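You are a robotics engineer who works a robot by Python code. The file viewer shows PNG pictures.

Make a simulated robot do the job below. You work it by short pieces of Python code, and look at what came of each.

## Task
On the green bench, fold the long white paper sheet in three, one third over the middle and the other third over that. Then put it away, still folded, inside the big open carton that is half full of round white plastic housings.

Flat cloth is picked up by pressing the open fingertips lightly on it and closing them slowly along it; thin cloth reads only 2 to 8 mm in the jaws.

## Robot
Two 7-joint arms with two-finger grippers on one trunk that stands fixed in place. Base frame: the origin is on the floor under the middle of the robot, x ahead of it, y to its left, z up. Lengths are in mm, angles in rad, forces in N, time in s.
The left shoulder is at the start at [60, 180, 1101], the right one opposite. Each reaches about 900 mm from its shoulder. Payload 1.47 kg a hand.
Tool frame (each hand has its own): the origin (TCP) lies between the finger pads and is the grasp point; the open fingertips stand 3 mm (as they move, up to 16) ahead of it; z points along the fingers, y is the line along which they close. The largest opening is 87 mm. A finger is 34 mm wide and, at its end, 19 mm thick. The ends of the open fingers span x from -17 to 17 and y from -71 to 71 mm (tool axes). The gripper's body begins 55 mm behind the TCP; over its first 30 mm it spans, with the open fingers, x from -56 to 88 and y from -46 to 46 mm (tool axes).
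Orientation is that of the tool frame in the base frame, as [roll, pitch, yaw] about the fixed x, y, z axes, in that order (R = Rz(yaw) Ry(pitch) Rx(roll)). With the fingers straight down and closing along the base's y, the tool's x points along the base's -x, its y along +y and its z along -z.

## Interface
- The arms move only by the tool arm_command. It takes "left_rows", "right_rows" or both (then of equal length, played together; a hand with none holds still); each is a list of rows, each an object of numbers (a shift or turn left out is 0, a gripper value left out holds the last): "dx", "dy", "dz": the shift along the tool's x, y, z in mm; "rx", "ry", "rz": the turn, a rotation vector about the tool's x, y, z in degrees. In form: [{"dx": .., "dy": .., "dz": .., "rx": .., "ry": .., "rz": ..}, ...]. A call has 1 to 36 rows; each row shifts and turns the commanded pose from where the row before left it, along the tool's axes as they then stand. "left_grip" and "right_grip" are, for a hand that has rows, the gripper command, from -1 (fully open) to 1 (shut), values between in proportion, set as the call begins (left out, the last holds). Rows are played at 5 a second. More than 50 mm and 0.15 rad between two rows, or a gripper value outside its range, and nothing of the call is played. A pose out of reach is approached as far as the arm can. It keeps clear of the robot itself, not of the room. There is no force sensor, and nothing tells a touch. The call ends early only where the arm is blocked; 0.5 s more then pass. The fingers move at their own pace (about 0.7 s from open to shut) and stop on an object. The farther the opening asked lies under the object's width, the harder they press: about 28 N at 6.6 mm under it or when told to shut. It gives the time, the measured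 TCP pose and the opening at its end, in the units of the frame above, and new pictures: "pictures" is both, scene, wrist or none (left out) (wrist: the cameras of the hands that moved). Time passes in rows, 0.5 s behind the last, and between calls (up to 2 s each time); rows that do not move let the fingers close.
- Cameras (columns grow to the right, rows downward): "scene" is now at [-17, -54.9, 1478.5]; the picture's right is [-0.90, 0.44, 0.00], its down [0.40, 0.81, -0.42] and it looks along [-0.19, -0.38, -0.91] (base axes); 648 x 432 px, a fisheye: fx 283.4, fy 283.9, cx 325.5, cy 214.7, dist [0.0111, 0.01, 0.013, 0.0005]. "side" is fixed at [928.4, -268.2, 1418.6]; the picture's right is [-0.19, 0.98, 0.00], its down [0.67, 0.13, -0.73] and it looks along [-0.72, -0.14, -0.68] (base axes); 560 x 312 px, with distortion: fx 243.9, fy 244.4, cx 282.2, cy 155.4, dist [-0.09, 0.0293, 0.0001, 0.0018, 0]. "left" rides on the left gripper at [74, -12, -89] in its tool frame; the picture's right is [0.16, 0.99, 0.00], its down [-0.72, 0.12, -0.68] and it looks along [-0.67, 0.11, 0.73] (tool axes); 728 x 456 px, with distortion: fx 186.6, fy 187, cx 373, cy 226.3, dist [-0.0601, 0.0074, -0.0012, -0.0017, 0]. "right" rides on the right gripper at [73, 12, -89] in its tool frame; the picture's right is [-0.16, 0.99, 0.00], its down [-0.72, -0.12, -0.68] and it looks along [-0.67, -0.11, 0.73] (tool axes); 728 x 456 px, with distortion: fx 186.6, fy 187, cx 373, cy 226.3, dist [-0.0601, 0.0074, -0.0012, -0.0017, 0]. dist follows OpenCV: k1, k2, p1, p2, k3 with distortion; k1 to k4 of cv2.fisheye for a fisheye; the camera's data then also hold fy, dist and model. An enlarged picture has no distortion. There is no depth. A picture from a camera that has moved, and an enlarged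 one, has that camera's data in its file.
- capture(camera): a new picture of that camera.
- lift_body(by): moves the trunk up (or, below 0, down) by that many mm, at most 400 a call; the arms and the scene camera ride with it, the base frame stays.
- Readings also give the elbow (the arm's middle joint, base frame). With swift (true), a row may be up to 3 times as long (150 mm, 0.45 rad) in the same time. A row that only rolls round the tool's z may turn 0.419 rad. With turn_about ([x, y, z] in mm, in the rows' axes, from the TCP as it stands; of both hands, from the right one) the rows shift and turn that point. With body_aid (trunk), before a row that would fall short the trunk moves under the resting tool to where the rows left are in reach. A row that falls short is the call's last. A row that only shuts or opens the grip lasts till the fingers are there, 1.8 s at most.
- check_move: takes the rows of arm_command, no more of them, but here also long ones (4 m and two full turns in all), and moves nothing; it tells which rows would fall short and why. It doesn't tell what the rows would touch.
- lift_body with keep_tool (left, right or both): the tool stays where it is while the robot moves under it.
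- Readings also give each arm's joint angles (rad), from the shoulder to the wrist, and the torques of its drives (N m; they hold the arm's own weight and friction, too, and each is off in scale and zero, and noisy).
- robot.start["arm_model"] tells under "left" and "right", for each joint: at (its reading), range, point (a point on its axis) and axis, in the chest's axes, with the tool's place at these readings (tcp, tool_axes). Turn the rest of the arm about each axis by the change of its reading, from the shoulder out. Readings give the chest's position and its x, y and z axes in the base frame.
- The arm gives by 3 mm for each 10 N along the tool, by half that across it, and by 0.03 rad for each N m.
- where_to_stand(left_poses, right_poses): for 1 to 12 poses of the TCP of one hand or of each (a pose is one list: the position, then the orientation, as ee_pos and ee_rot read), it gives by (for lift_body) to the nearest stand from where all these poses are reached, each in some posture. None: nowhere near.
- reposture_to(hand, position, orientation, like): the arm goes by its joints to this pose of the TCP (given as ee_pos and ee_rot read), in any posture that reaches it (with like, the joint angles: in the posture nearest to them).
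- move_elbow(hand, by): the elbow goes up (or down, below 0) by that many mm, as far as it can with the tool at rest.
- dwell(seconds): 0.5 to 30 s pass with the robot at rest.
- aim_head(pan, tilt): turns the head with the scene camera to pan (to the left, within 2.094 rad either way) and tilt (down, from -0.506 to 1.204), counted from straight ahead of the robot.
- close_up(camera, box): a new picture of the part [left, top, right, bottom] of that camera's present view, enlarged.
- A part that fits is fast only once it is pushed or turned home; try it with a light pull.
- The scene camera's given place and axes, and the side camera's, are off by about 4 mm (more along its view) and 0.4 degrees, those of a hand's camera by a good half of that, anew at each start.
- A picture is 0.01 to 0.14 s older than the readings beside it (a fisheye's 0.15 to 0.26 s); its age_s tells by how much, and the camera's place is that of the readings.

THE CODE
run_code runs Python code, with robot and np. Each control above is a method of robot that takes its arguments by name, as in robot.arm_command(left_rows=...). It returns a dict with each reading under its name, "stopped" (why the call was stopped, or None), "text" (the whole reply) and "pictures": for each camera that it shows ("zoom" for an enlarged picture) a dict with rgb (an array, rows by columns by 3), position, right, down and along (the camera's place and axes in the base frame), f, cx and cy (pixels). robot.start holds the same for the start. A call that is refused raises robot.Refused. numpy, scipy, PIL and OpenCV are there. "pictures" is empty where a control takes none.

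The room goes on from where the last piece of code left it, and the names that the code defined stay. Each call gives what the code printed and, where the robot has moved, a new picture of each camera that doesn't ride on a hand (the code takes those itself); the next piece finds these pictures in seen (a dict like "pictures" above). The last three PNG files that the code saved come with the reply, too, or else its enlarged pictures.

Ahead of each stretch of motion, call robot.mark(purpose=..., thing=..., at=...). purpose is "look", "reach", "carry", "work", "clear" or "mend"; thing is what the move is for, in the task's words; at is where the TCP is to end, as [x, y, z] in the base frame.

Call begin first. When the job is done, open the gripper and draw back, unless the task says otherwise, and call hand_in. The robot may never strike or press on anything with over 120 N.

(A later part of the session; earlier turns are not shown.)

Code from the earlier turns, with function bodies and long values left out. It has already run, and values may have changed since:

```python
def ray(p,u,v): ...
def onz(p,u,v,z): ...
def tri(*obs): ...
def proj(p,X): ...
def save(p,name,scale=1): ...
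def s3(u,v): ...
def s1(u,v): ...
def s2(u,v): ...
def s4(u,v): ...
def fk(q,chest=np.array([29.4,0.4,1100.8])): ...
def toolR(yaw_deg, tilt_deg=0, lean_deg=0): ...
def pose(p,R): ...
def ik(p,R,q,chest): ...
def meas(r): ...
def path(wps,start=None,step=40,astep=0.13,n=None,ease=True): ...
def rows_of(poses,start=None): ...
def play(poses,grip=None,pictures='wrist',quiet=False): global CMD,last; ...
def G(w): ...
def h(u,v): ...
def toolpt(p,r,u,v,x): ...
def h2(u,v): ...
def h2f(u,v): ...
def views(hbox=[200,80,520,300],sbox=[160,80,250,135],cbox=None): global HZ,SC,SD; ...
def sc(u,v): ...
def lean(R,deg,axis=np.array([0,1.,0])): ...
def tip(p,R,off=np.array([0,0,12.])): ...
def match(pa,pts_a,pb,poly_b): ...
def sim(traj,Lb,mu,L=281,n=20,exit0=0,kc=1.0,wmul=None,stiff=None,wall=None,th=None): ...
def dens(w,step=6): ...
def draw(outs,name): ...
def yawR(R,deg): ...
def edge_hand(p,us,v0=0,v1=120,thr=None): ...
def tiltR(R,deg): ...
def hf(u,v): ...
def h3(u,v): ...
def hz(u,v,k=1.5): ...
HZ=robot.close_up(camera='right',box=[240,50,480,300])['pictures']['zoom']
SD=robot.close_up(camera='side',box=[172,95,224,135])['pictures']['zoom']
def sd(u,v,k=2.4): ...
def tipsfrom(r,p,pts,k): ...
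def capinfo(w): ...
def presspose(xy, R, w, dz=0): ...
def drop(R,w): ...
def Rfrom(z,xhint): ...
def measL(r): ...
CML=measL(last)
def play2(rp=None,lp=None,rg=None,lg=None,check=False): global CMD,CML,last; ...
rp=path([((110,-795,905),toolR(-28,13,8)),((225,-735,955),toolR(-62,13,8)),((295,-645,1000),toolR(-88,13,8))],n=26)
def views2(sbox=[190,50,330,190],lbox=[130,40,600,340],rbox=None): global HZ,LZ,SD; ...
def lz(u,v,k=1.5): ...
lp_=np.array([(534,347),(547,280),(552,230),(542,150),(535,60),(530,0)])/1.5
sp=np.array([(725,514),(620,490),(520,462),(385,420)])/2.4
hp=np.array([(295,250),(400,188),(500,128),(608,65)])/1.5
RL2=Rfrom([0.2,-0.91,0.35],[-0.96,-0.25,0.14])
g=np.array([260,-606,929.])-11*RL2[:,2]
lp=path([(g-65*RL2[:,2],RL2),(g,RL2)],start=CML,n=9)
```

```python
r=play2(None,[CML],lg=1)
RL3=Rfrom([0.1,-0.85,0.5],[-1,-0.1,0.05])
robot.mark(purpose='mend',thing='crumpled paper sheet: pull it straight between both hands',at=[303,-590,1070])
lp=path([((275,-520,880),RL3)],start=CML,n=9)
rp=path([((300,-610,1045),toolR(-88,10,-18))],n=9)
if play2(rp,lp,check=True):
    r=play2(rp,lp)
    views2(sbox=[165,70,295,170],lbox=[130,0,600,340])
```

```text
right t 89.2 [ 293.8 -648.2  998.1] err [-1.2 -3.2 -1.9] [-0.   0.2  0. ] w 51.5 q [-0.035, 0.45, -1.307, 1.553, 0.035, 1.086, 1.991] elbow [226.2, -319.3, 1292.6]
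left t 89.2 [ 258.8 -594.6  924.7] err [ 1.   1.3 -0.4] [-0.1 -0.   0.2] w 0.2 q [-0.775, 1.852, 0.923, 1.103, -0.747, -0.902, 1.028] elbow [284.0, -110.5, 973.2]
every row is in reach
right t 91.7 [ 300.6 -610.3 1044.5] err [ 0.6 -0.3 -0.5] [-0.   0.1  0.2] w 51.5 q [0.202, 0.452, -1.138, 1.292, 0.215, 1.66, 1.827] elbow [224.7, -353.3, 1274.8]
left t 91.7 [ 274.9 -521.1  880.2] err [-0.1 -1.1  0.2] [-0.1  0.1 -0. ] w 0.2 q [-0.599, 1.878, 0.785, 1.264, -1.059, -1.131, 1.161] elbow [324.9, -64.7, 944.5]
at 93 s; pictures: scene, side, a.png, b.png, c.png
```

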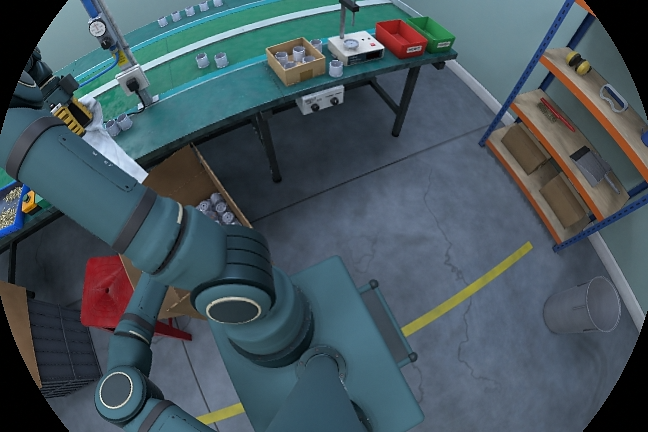

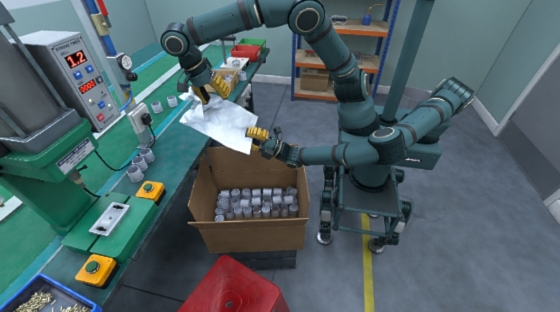

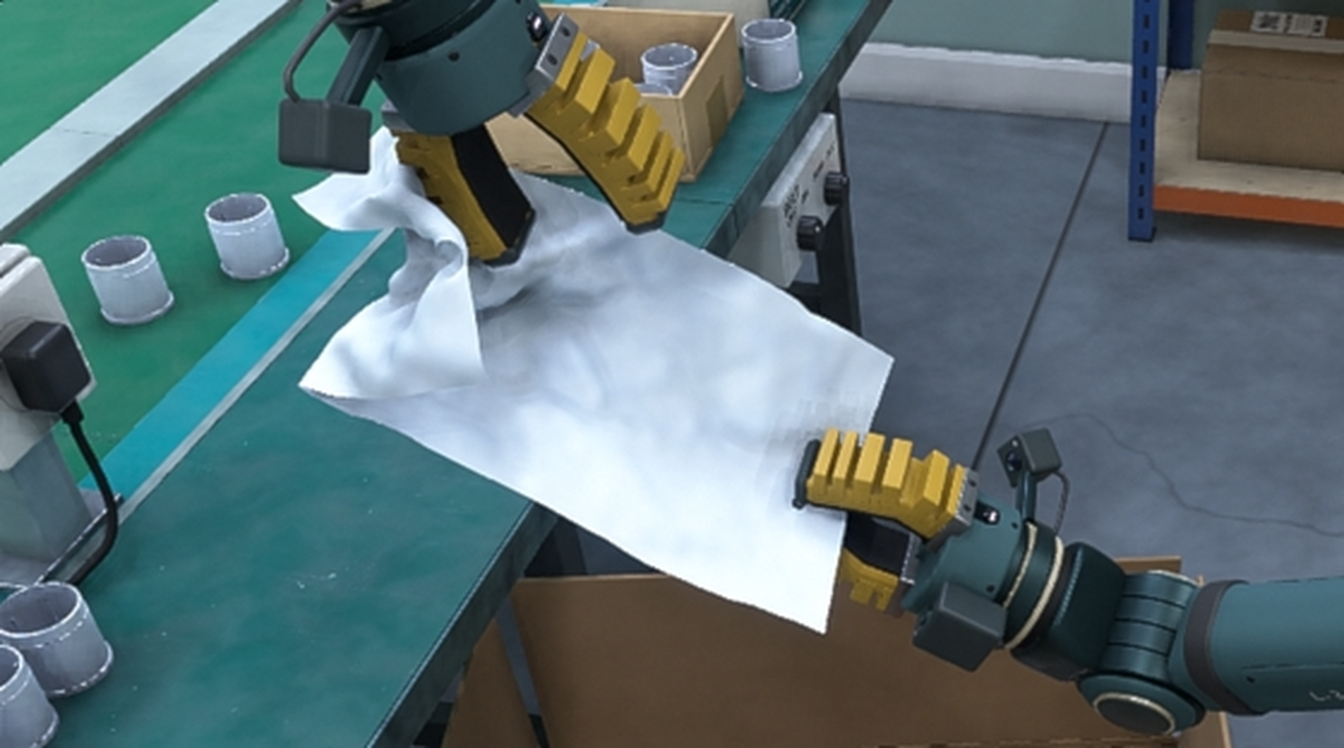

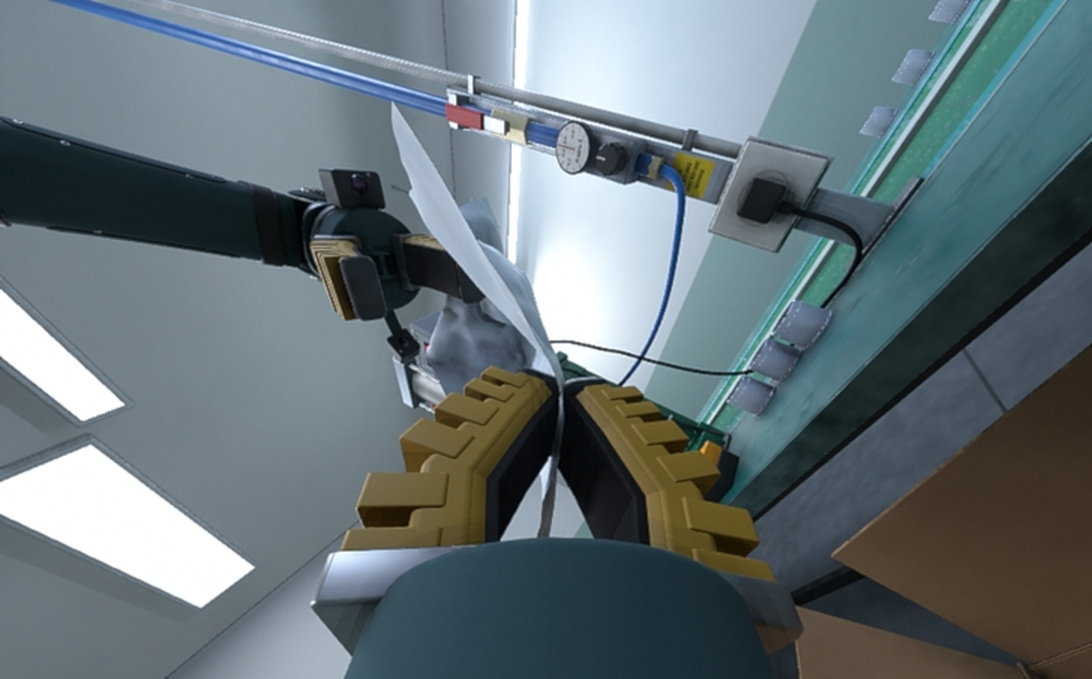

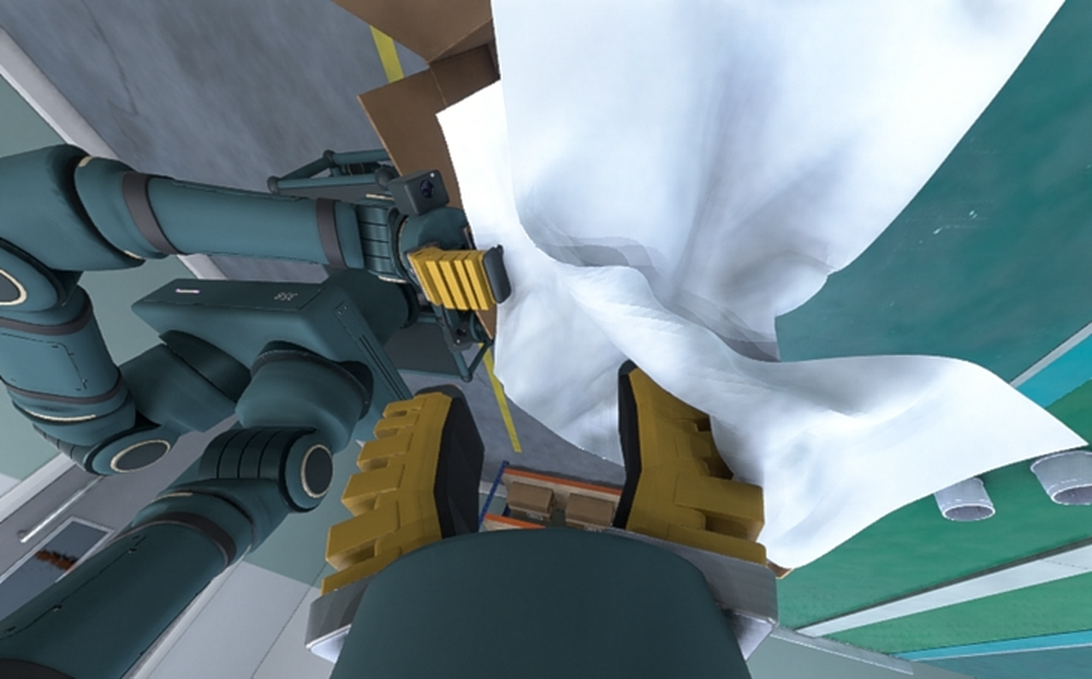

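```python
lp=path([((285,-465,858),Rfrom([0.06,-0.8,0.6],[-1,-0.05,0.0]))],start=CML,n=8)
rp=path([((303,-580,1078),toolR(-88,8,-32))],n=8)
P2,R2=rp[-1];print('dist',np.linalg.norm(P2+R2@np.array([0,55,-28])-lp[-1][0]-11*lp[-1][1][:,2]))
if play2(rp,lp,check=True):
    r=play2(rp,lp)
    views2(sbox=[170,70,310,180],lbox=[130,0,600,340],rbox=[150,0,700,400])
```

```text
dist 267.8334191573916
every row is in reach
right t 97.7 [ 302.2 -580.1 1075.7] err [-0.8 -0.1 -2.3] [0.4 0.1 0.2] w 51.5 q [0.281, 0.452, -1.082, 1.208, 0.302, 1.943, 1.805] elbow [221.4, -364.4, 1272.8]
left t 97.7 [ 286.2 -465.6  856.7] err [ 1.2 -0.6 -1.3] [-0.   0.1  0.3] w 0.2 q [-0.49, 1.892, 0.698, 1.347, -1.213, -1.297, 1.185] elbow [343.2, -36.8, 928.7]
at 100 s; pictures: scene, side, a.png, b.png, c.png
```

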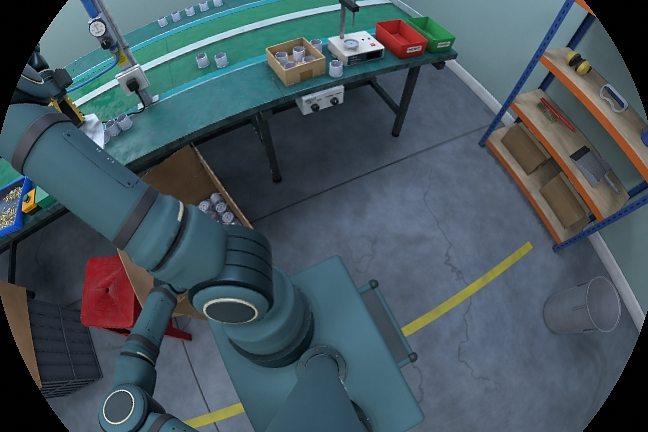

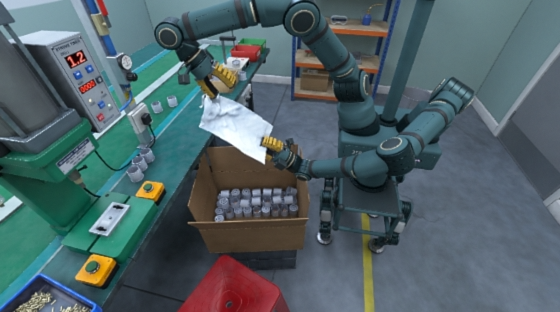

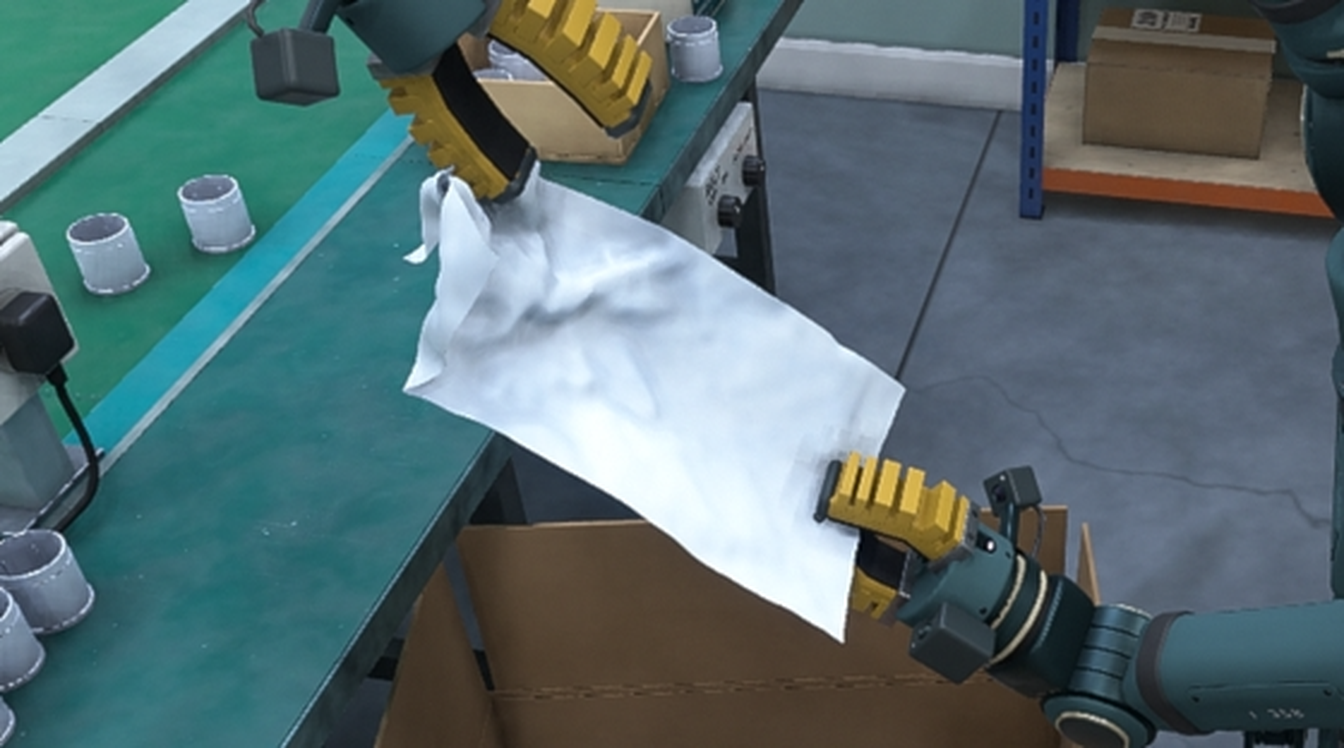

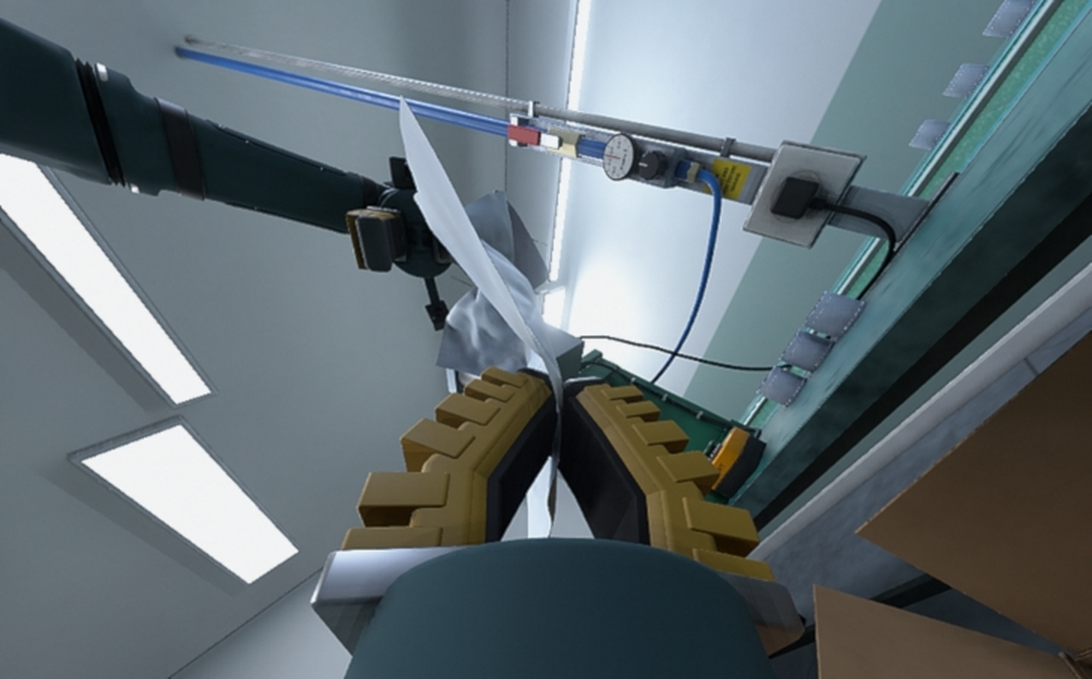

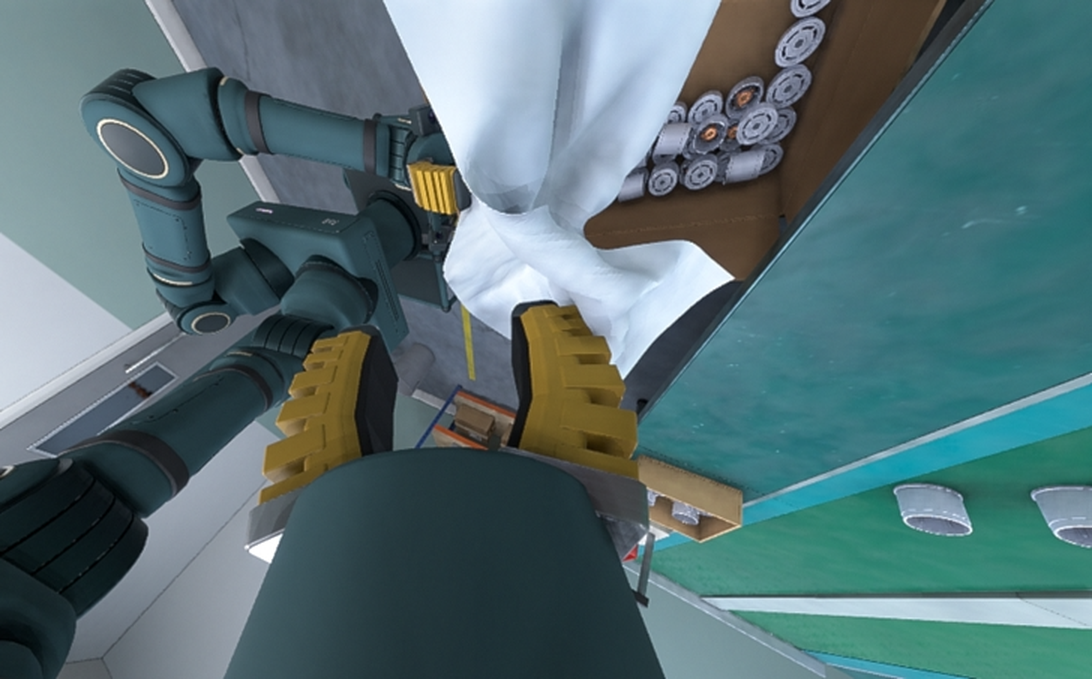

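```python
SD=robot.close_up(camera='side',box=[190,80,250,135])['pictures']['zoom'];save(SD,'a.png',2.6)
HF=robot.capture(camera='right')['pictures']['right'];save(HF,'b.png',1.8)
LZ=robot.close_up(camera='left',box=[300,90,420,220])['pictures']['zoom'];save(LZ,'c.png',1.8)
```

```text
at 104 s; pictures: a.png, b.png, c.png
```

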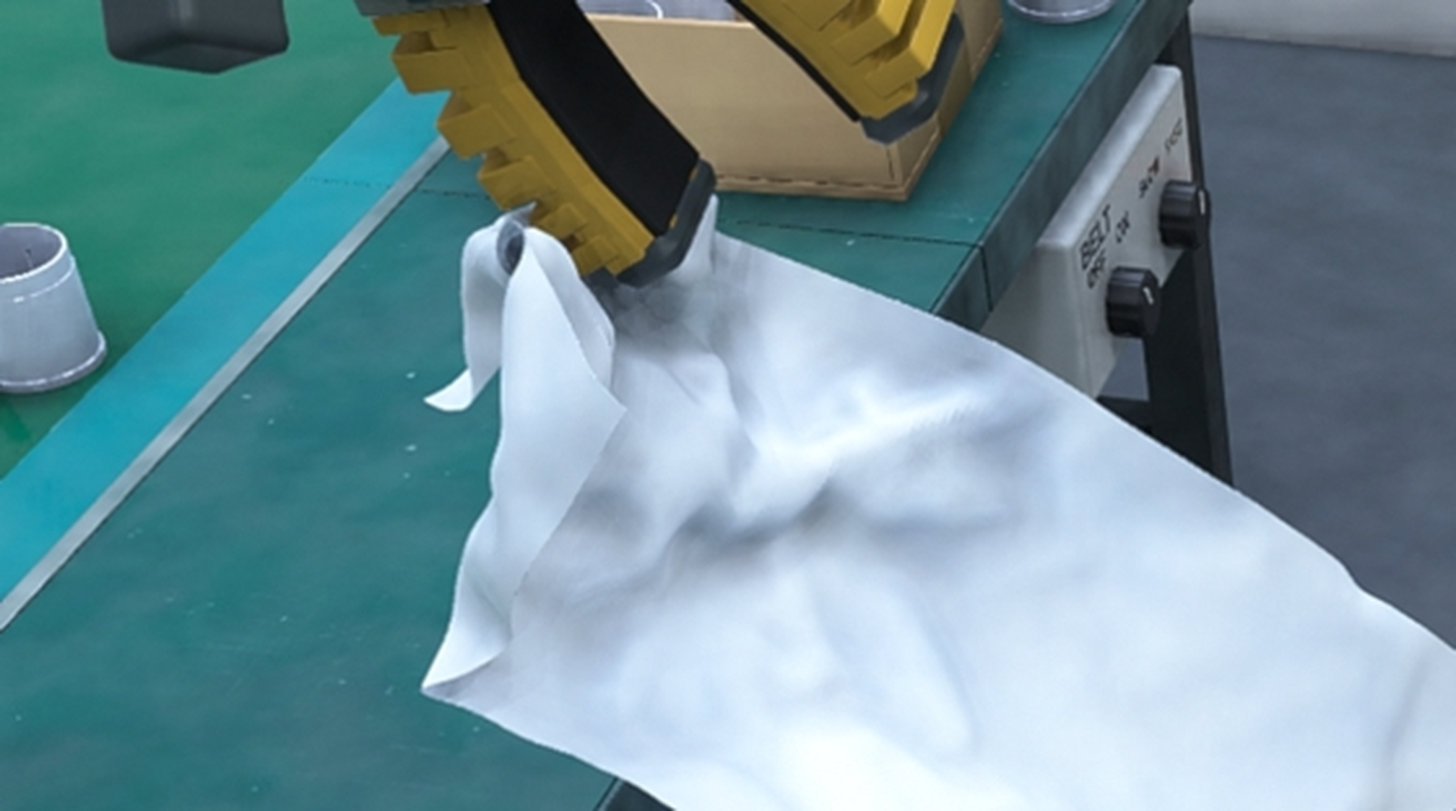

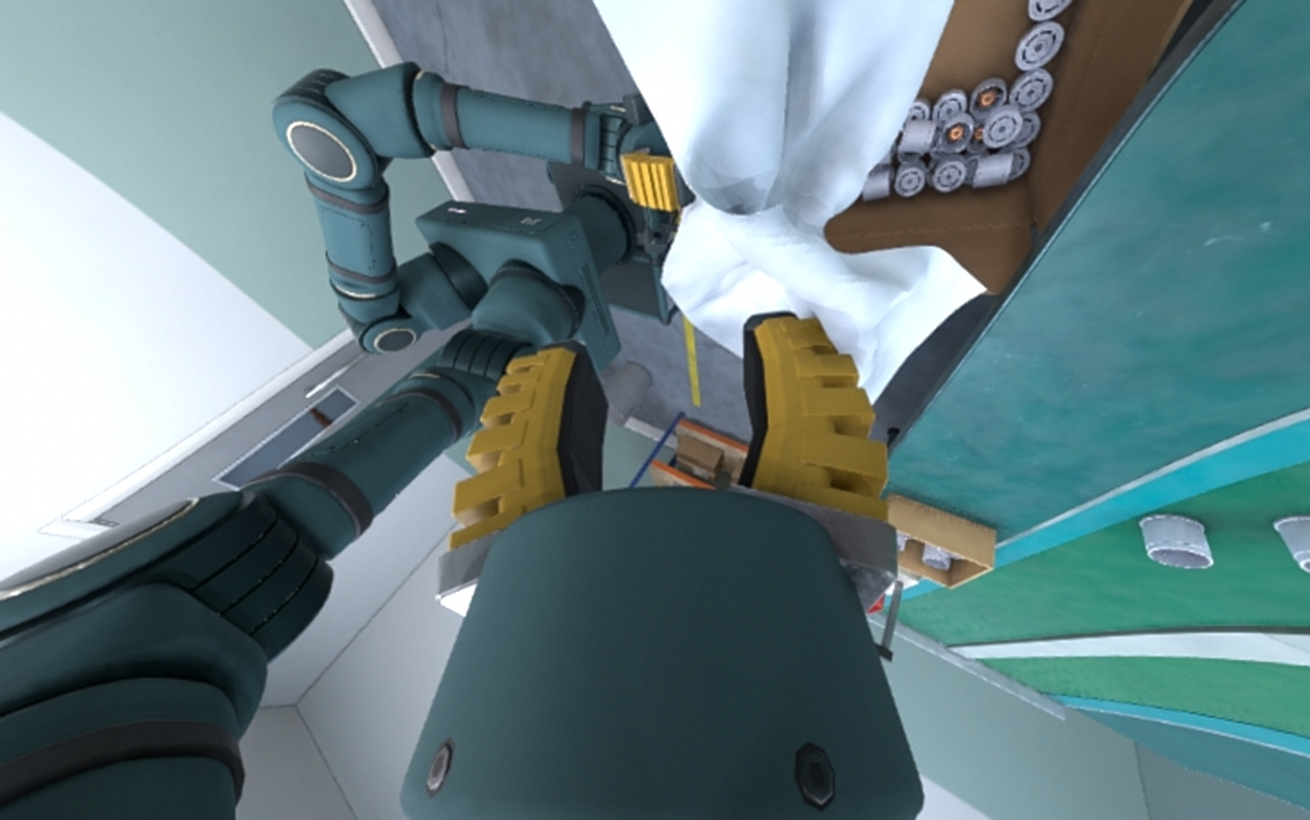

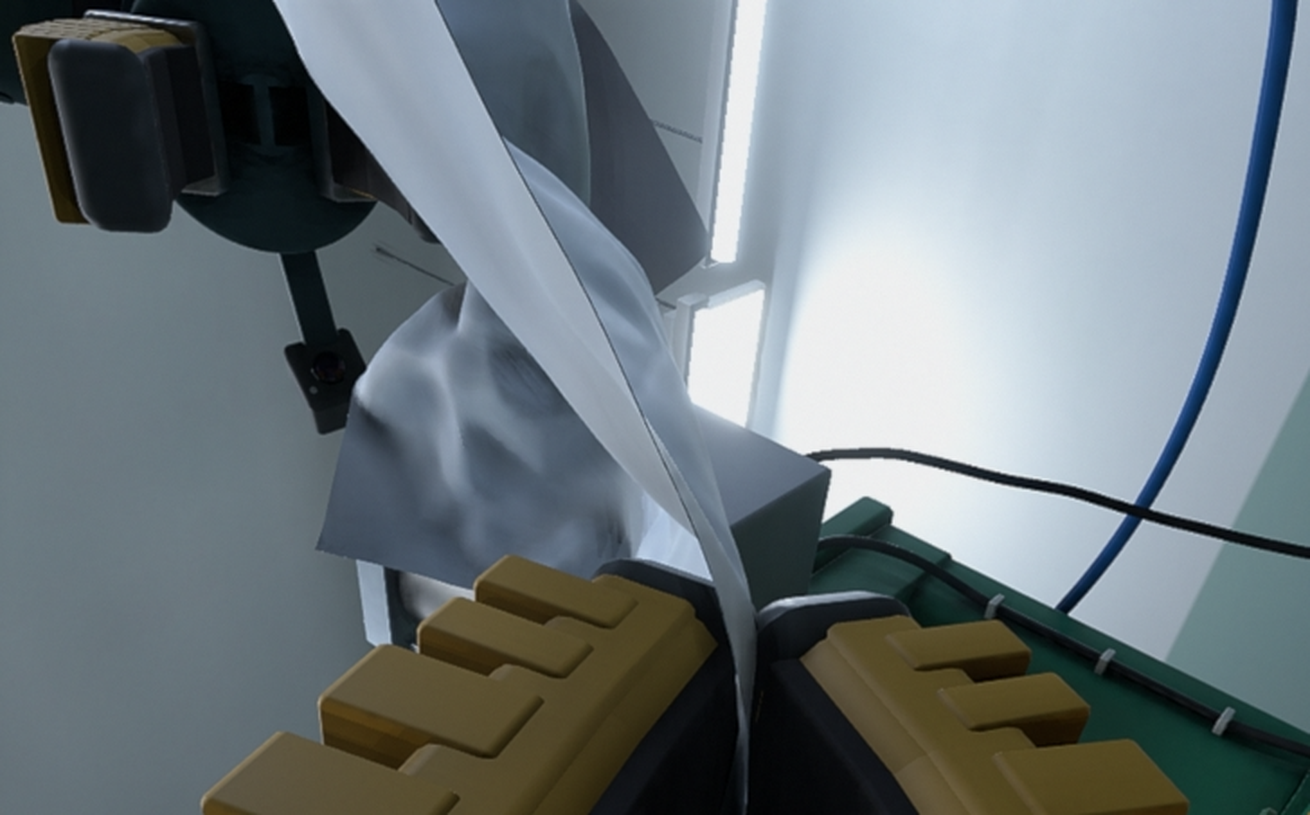

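```python
def sd(u,v,k=2.6): return (SD,u/k,v/k)
def lz(u,v,k=1.8): return (LZ,u/k,v/k)
print('NF',tri(sd(627,410),lz(317,548)))
print('front fold',tri(sd(421,689),lz(831,470)))
print('NB',tri(sd(424,400),hf(987,290),lz(706,260)))
sp=np.array([(627,410),(590,365),(555,295),(527,230),(515,270),(500,262),(498,225),(470,240),(462,300),(466,370),(424,400)])/2.6
hp=np.array([(595,0),(640,95),(680,175),(700,203),(740,214),(783,207),(810,235),(830,262),(880,300)])/1.8
for a,o in zip(sp,match(SD,sp,HF,hp)): print(a*2.6,o)
lp_=np.array([(317,548),(335,470),(355,390),(385,335),(430,298),(465,283)])/1.8
for a,o in zip(lp_,match(LZ,lp_,SD,sp[:5])): print('L',a*1.8,o)
P,R=meas(last);print('tips',[(P+R@np.array([x,y,13])).round() for x in(-17,17) for y in (-31,31,45)]);print(R.round(2))
```

```text
NF (array([ 399.1, -563.8, 1067.1]), [2.0, 2.0])
front fold (array([ 357.1, -654.1,  957.2]), [0.3, 0.3])
NB (array([ 320.2, -660.1, 1010.1]), [2.6, 2.9, 1.1])
[627. 410.] (array([ 343.6, -596.3, 1027.8]), [0.1, 0.1])
[590. 365.] (array([ 390.7, -575.5, 1068.4]), [0.0, 0.0])
[555. 295.] (array([ 377.6, -586.9, 1074.9]), [0.0, 0.0])
[527. 230.] (array([ 364.4, -598. , 1079.8]), [0.8, 0.8])
[515. 270.] (array([ 383.6, -590.5, 1083.2]), [0.0, 0.0])
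[500. 262.] (array([ 386.1, -591.8, 1086.1]), [0.0, 0.0])
[498. 225.] (array([ 372.5, -598.4, 1085.9]), [0.0, 0.0])
[470. 240.] (array([ 389.1, -595. , 1092. ]), [0.0, 0.0])
[462. 300.] (array([ 331.4, -633.9, 1043.6]), [1.3, 1.3])
[466. 370.] (array([ 323.6, -637.3, 1025. ]), [5.8, 5.8])
[424. 400.] (array([ 328.3, -640.6, 1024.2]), [11.3, 11.3])
L [317. 548.] (array([ 402.8, -567.7, 1075. ]), [0.0, 0.0])
L [335. 470.] (array([ 385.8, -582.5, 1081.8]), [0.0, 0.0])
L [355. 390.] (array([ 366.6, -594.9, 1083. ]), [1.3, 1.3])
L [385. 335.] (array([ 351.2, -602.8, 1075.3]), [2.8, 2.8])
L [430. 298.] (array([ 339. , -611. , 1066.6]), [1.4, 1.4])
L [465. 283.] (array([ 332.3, -615.5, 1058.8]), [0.0, 0.0])
tips [array([ 282., -549., 1083.]), array([ 284., -601., 1050.]), array([ 285., -613., 1043.]), array([ 316., -545., 1079.]), array([ 318., -598., 1046.]), array([ 318., -609., 1039.])]
[[ 0.99  0.03 -0.16]
 [ 0.11 -0.84  0.52]
 [-0.12 -0.54 -0.84]]
at 104 s; pictures: none, as the robot has not moved
```

```python
SC=robot.close_up(camera='scene',box=[30,70,170,200])['pictures']['zoom'];save(SC,'a.png',1.5)
HT=robot.close_up(camera='right',box=[300,0,580,240])['pictures']['zoom'];save(HT,'b.png',1.8)
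SW=robot.close_up(camera='side',box=[190,80,290,175])['pictures']['zoom'];save(SW,'c.png',2.6)
PL,RLm=measL(last)
FFe=PL+RLm@np.array([-83,0,-14]);print(FFe,proj(SW,FFe)*2.6,proj(SW,[357,-654,957])*2.6)
for X in ([399,-564,1067],[362,-585,1041]): print(X,proj(LZ,X)*1.8,proj(HF,X)*1.8,proj(SC,X)*1.5)
print(proj(HF,[357,-654,957])*1.8)
```

```text
[ 368.08706088 -448.57585683  847.22963516] [[912.8411475  701.09581637]] [[380.83731805 403.84908781]]
[399, -564, 1067] [[322.97392973 552.64061724]] [[538.20937688 -51.82409313]] [[220.42922843 623.05778668]]
[362, -585, 1041] [[432.16130875 445.12766206]] [[722.49847769 150.45995455]] [[377.69943439 604.90677833]]
[[1016.34108189  104.20701581]]
at 108 s; pictures: a.png, b.png, c.png
```

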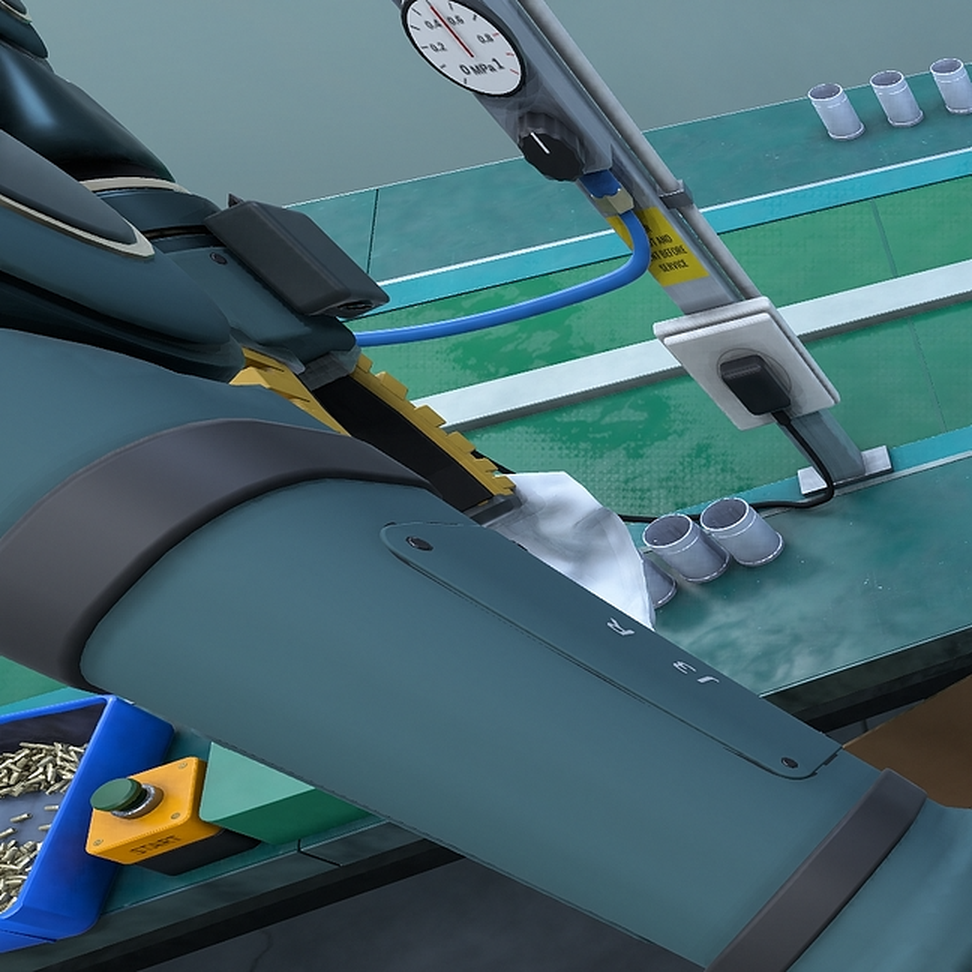

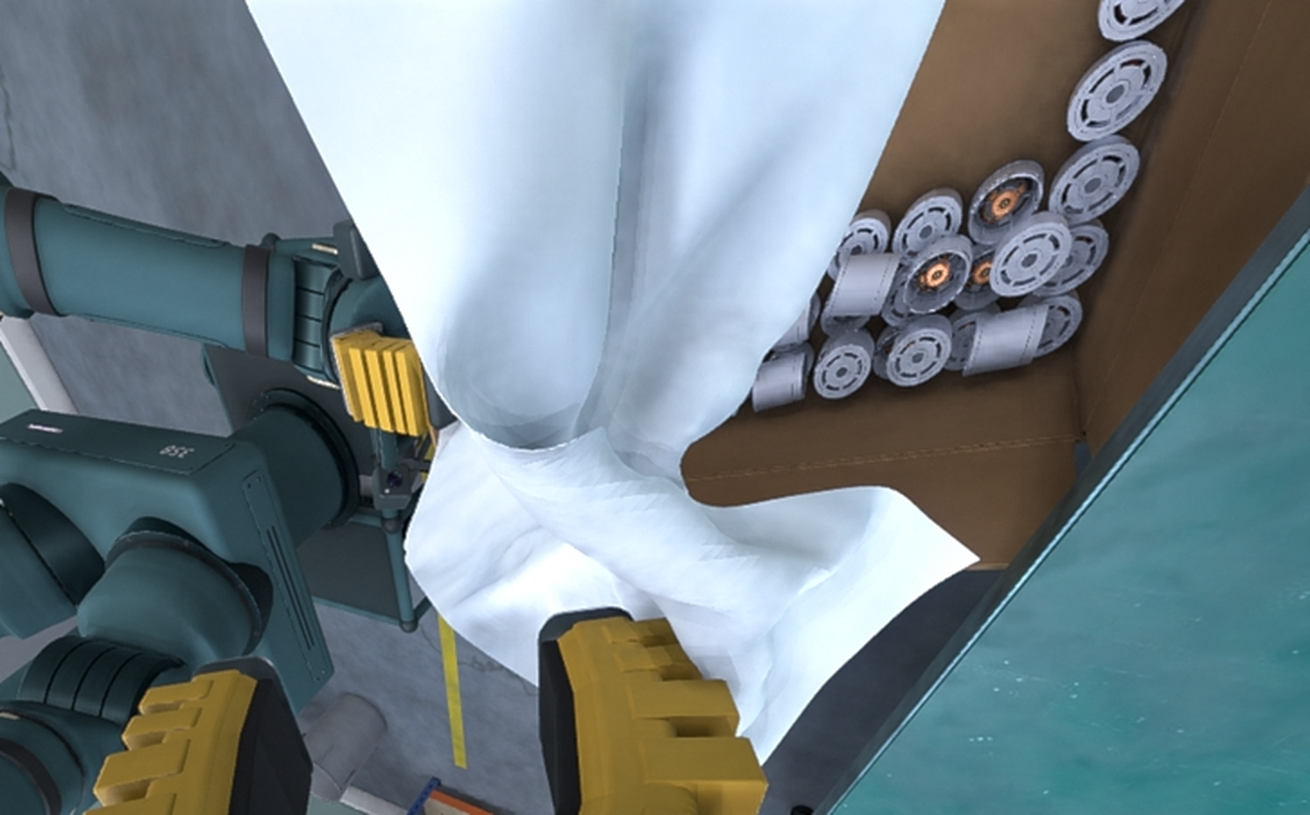

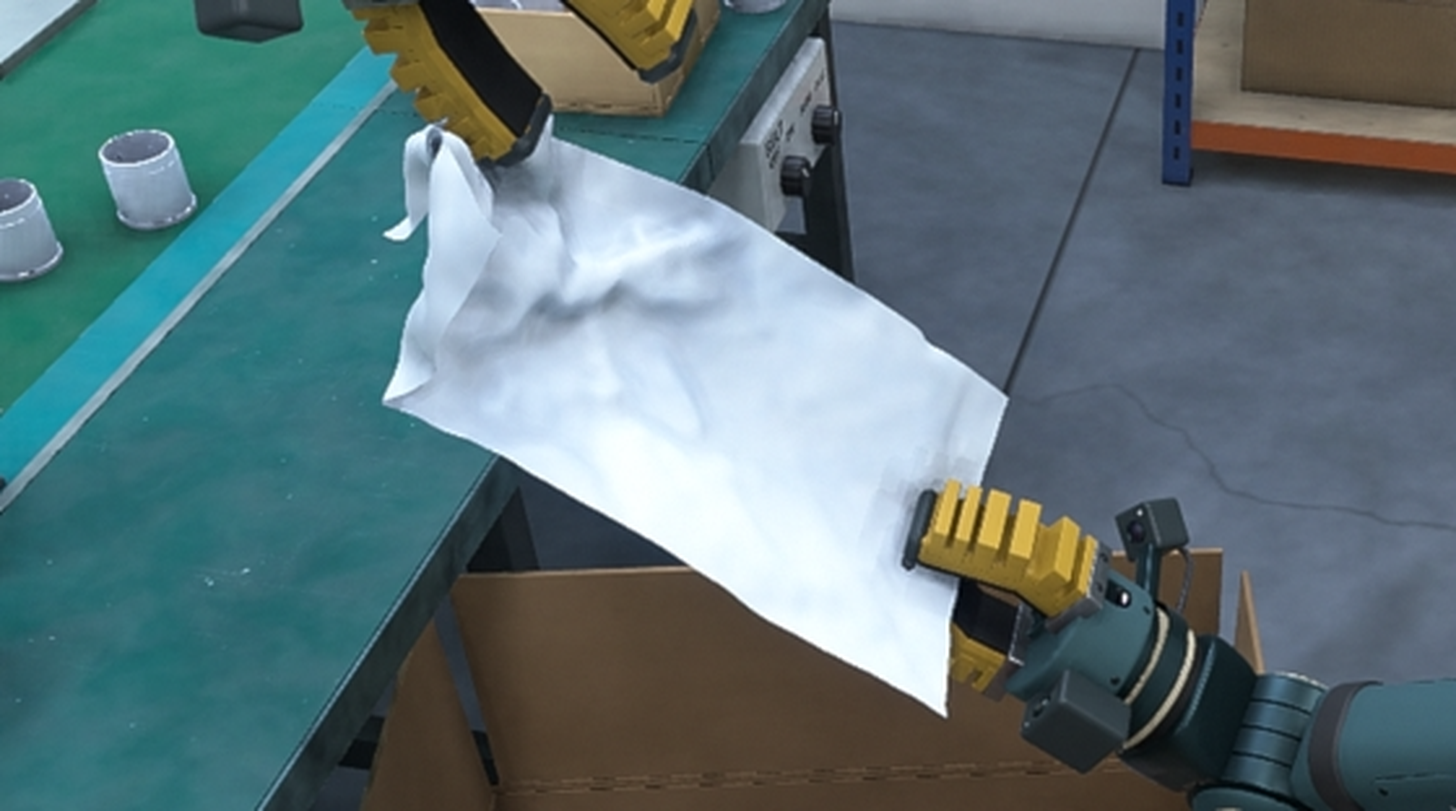

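```python
lp=path([((290,-425,880),Rfrom([0.05,-0.97,0.22],[-1,-0.05,0.0]))],start=CML,n=8)
rp=path([((308,-590,1100),toolR(-88,8,-25)),((325,-630,1100),toolR(-75,5,-5))],n=8)
if play2(rp,lp,check=True):
    r=play2(rp,lp,rg=G(65))
    views2(sbox=[170,85,290,175],lbox=[230,60,520,260],rbox=[170,0,600,300])
```

```text
every row is in reach
right t 111.9 [ 324.2 -630.2 1098.5] err [-0.8 -0.2 -1.5] [ 0.4 -0.1  0.1] w 66.4 q [0.093, 0.353, -1.127, 1.22, 0.108, 1.541, 1.74] elbow [195.8, -338.8, 1297.7]
left t 111.9 [ 290.5 -425.5  879.5] err [ 0.5 -0.5 -0.5] [-0.2 -0.1 -0.2] w 0.2 q [-0.379, 1.576, 0.667, 1.778, -0.867, -0.983, 0.991] elbow [390.7, 22.3, 1021.5]
at 113 s; pictures: scene, side, a.png, b.png, c.png
```

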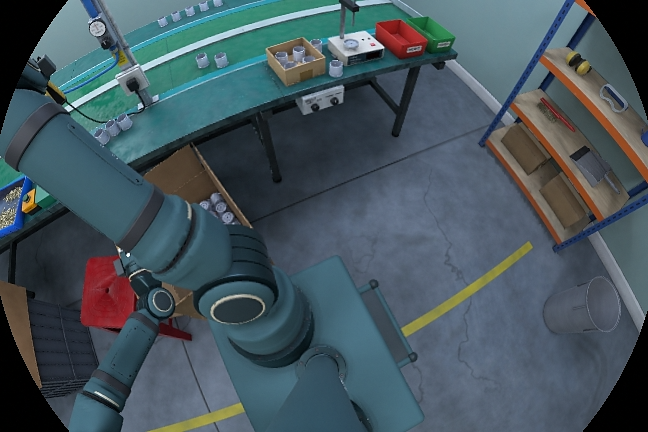

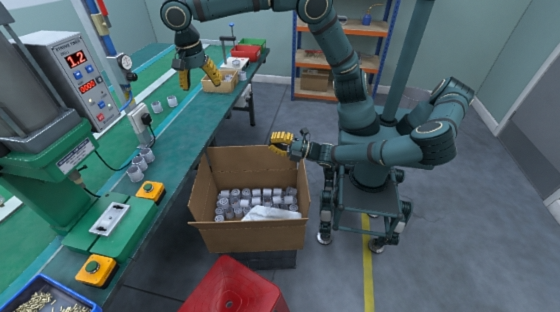

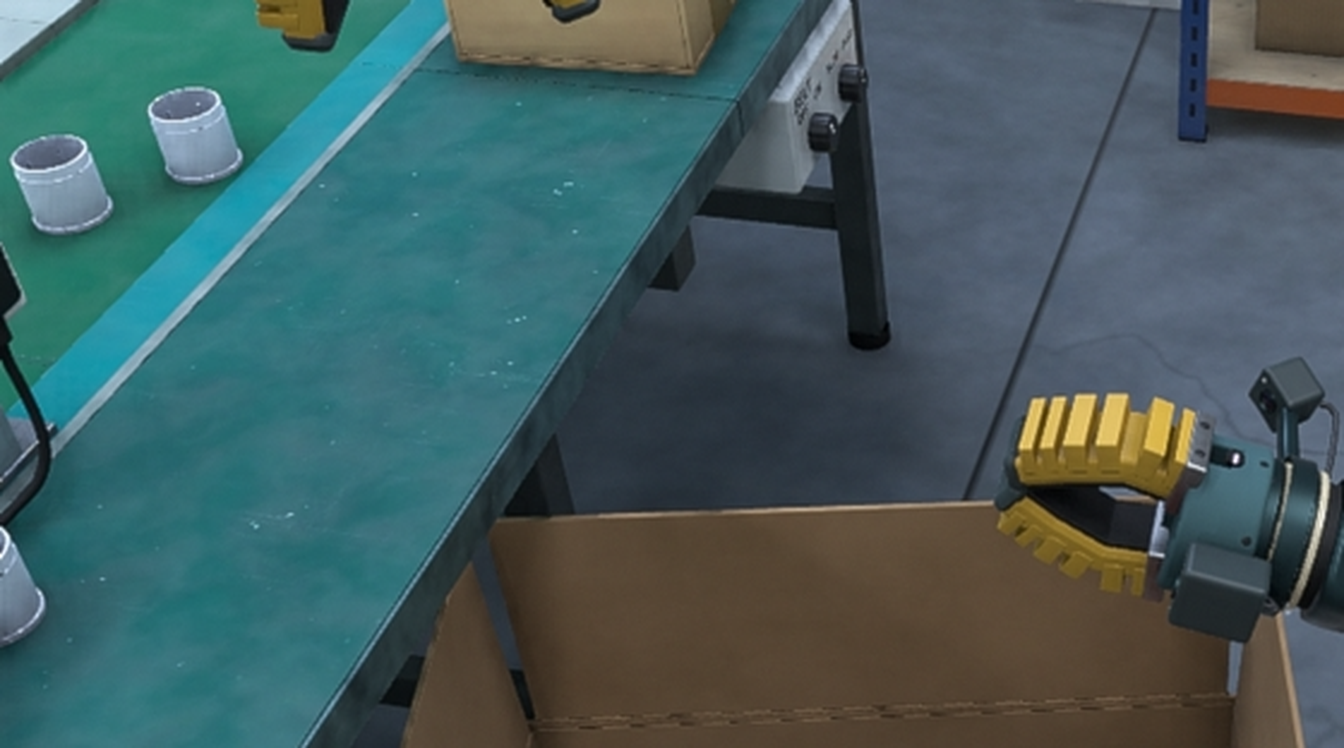

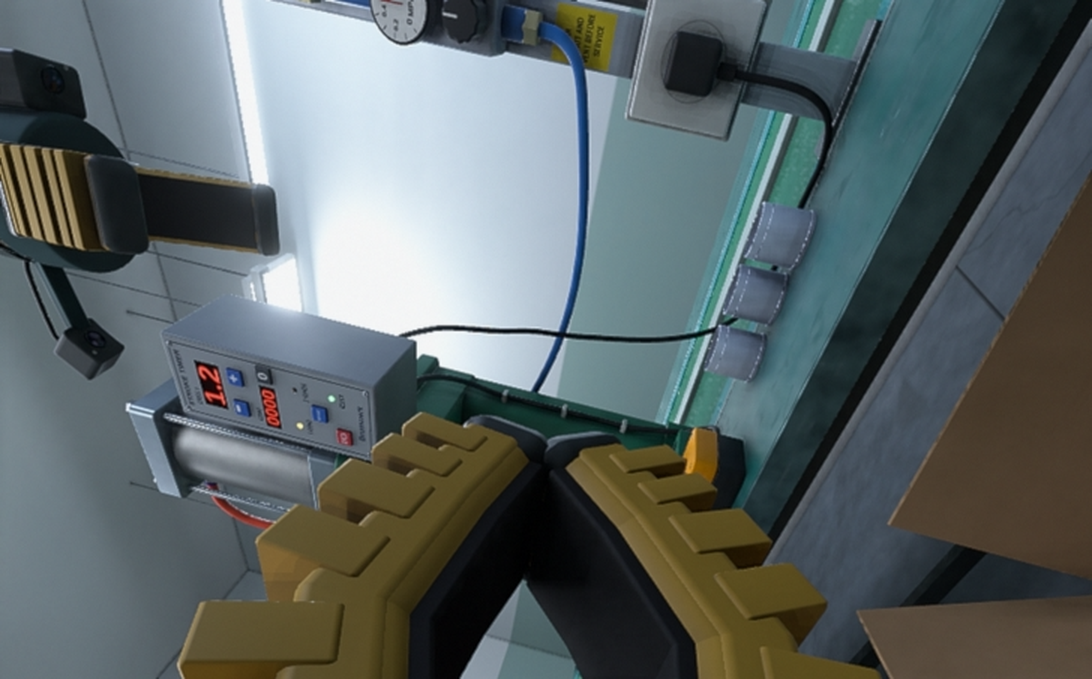

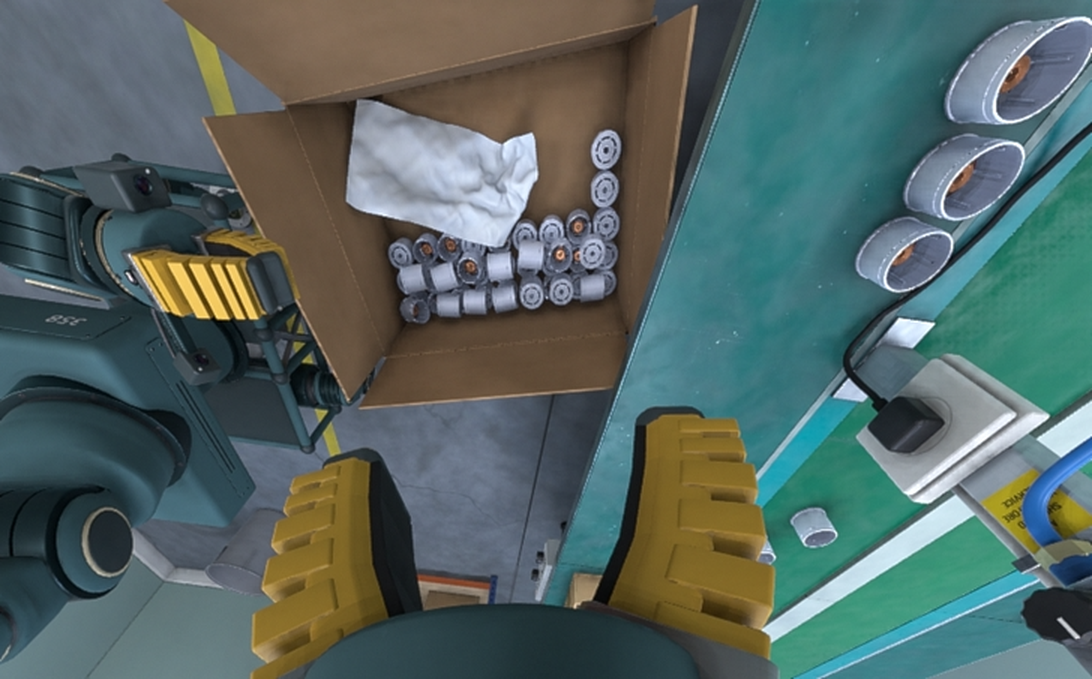

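```python
HZ=robot.close_up(camera='right',box=[290,25,430,135])['pictures']['zoom'];save(HZ,'a.png',1.9)
SD=robot.close_up(camera='side',box=[215,180,320,245])['pictures']['zoom'];save(SD,'b.png',2.4)
LF=robot.capture(camera='left')['pictures']['left'];save(LF,'c.png',1.5)
```

```text
at 113 s; pictures: a.png, b.png, c.png
```

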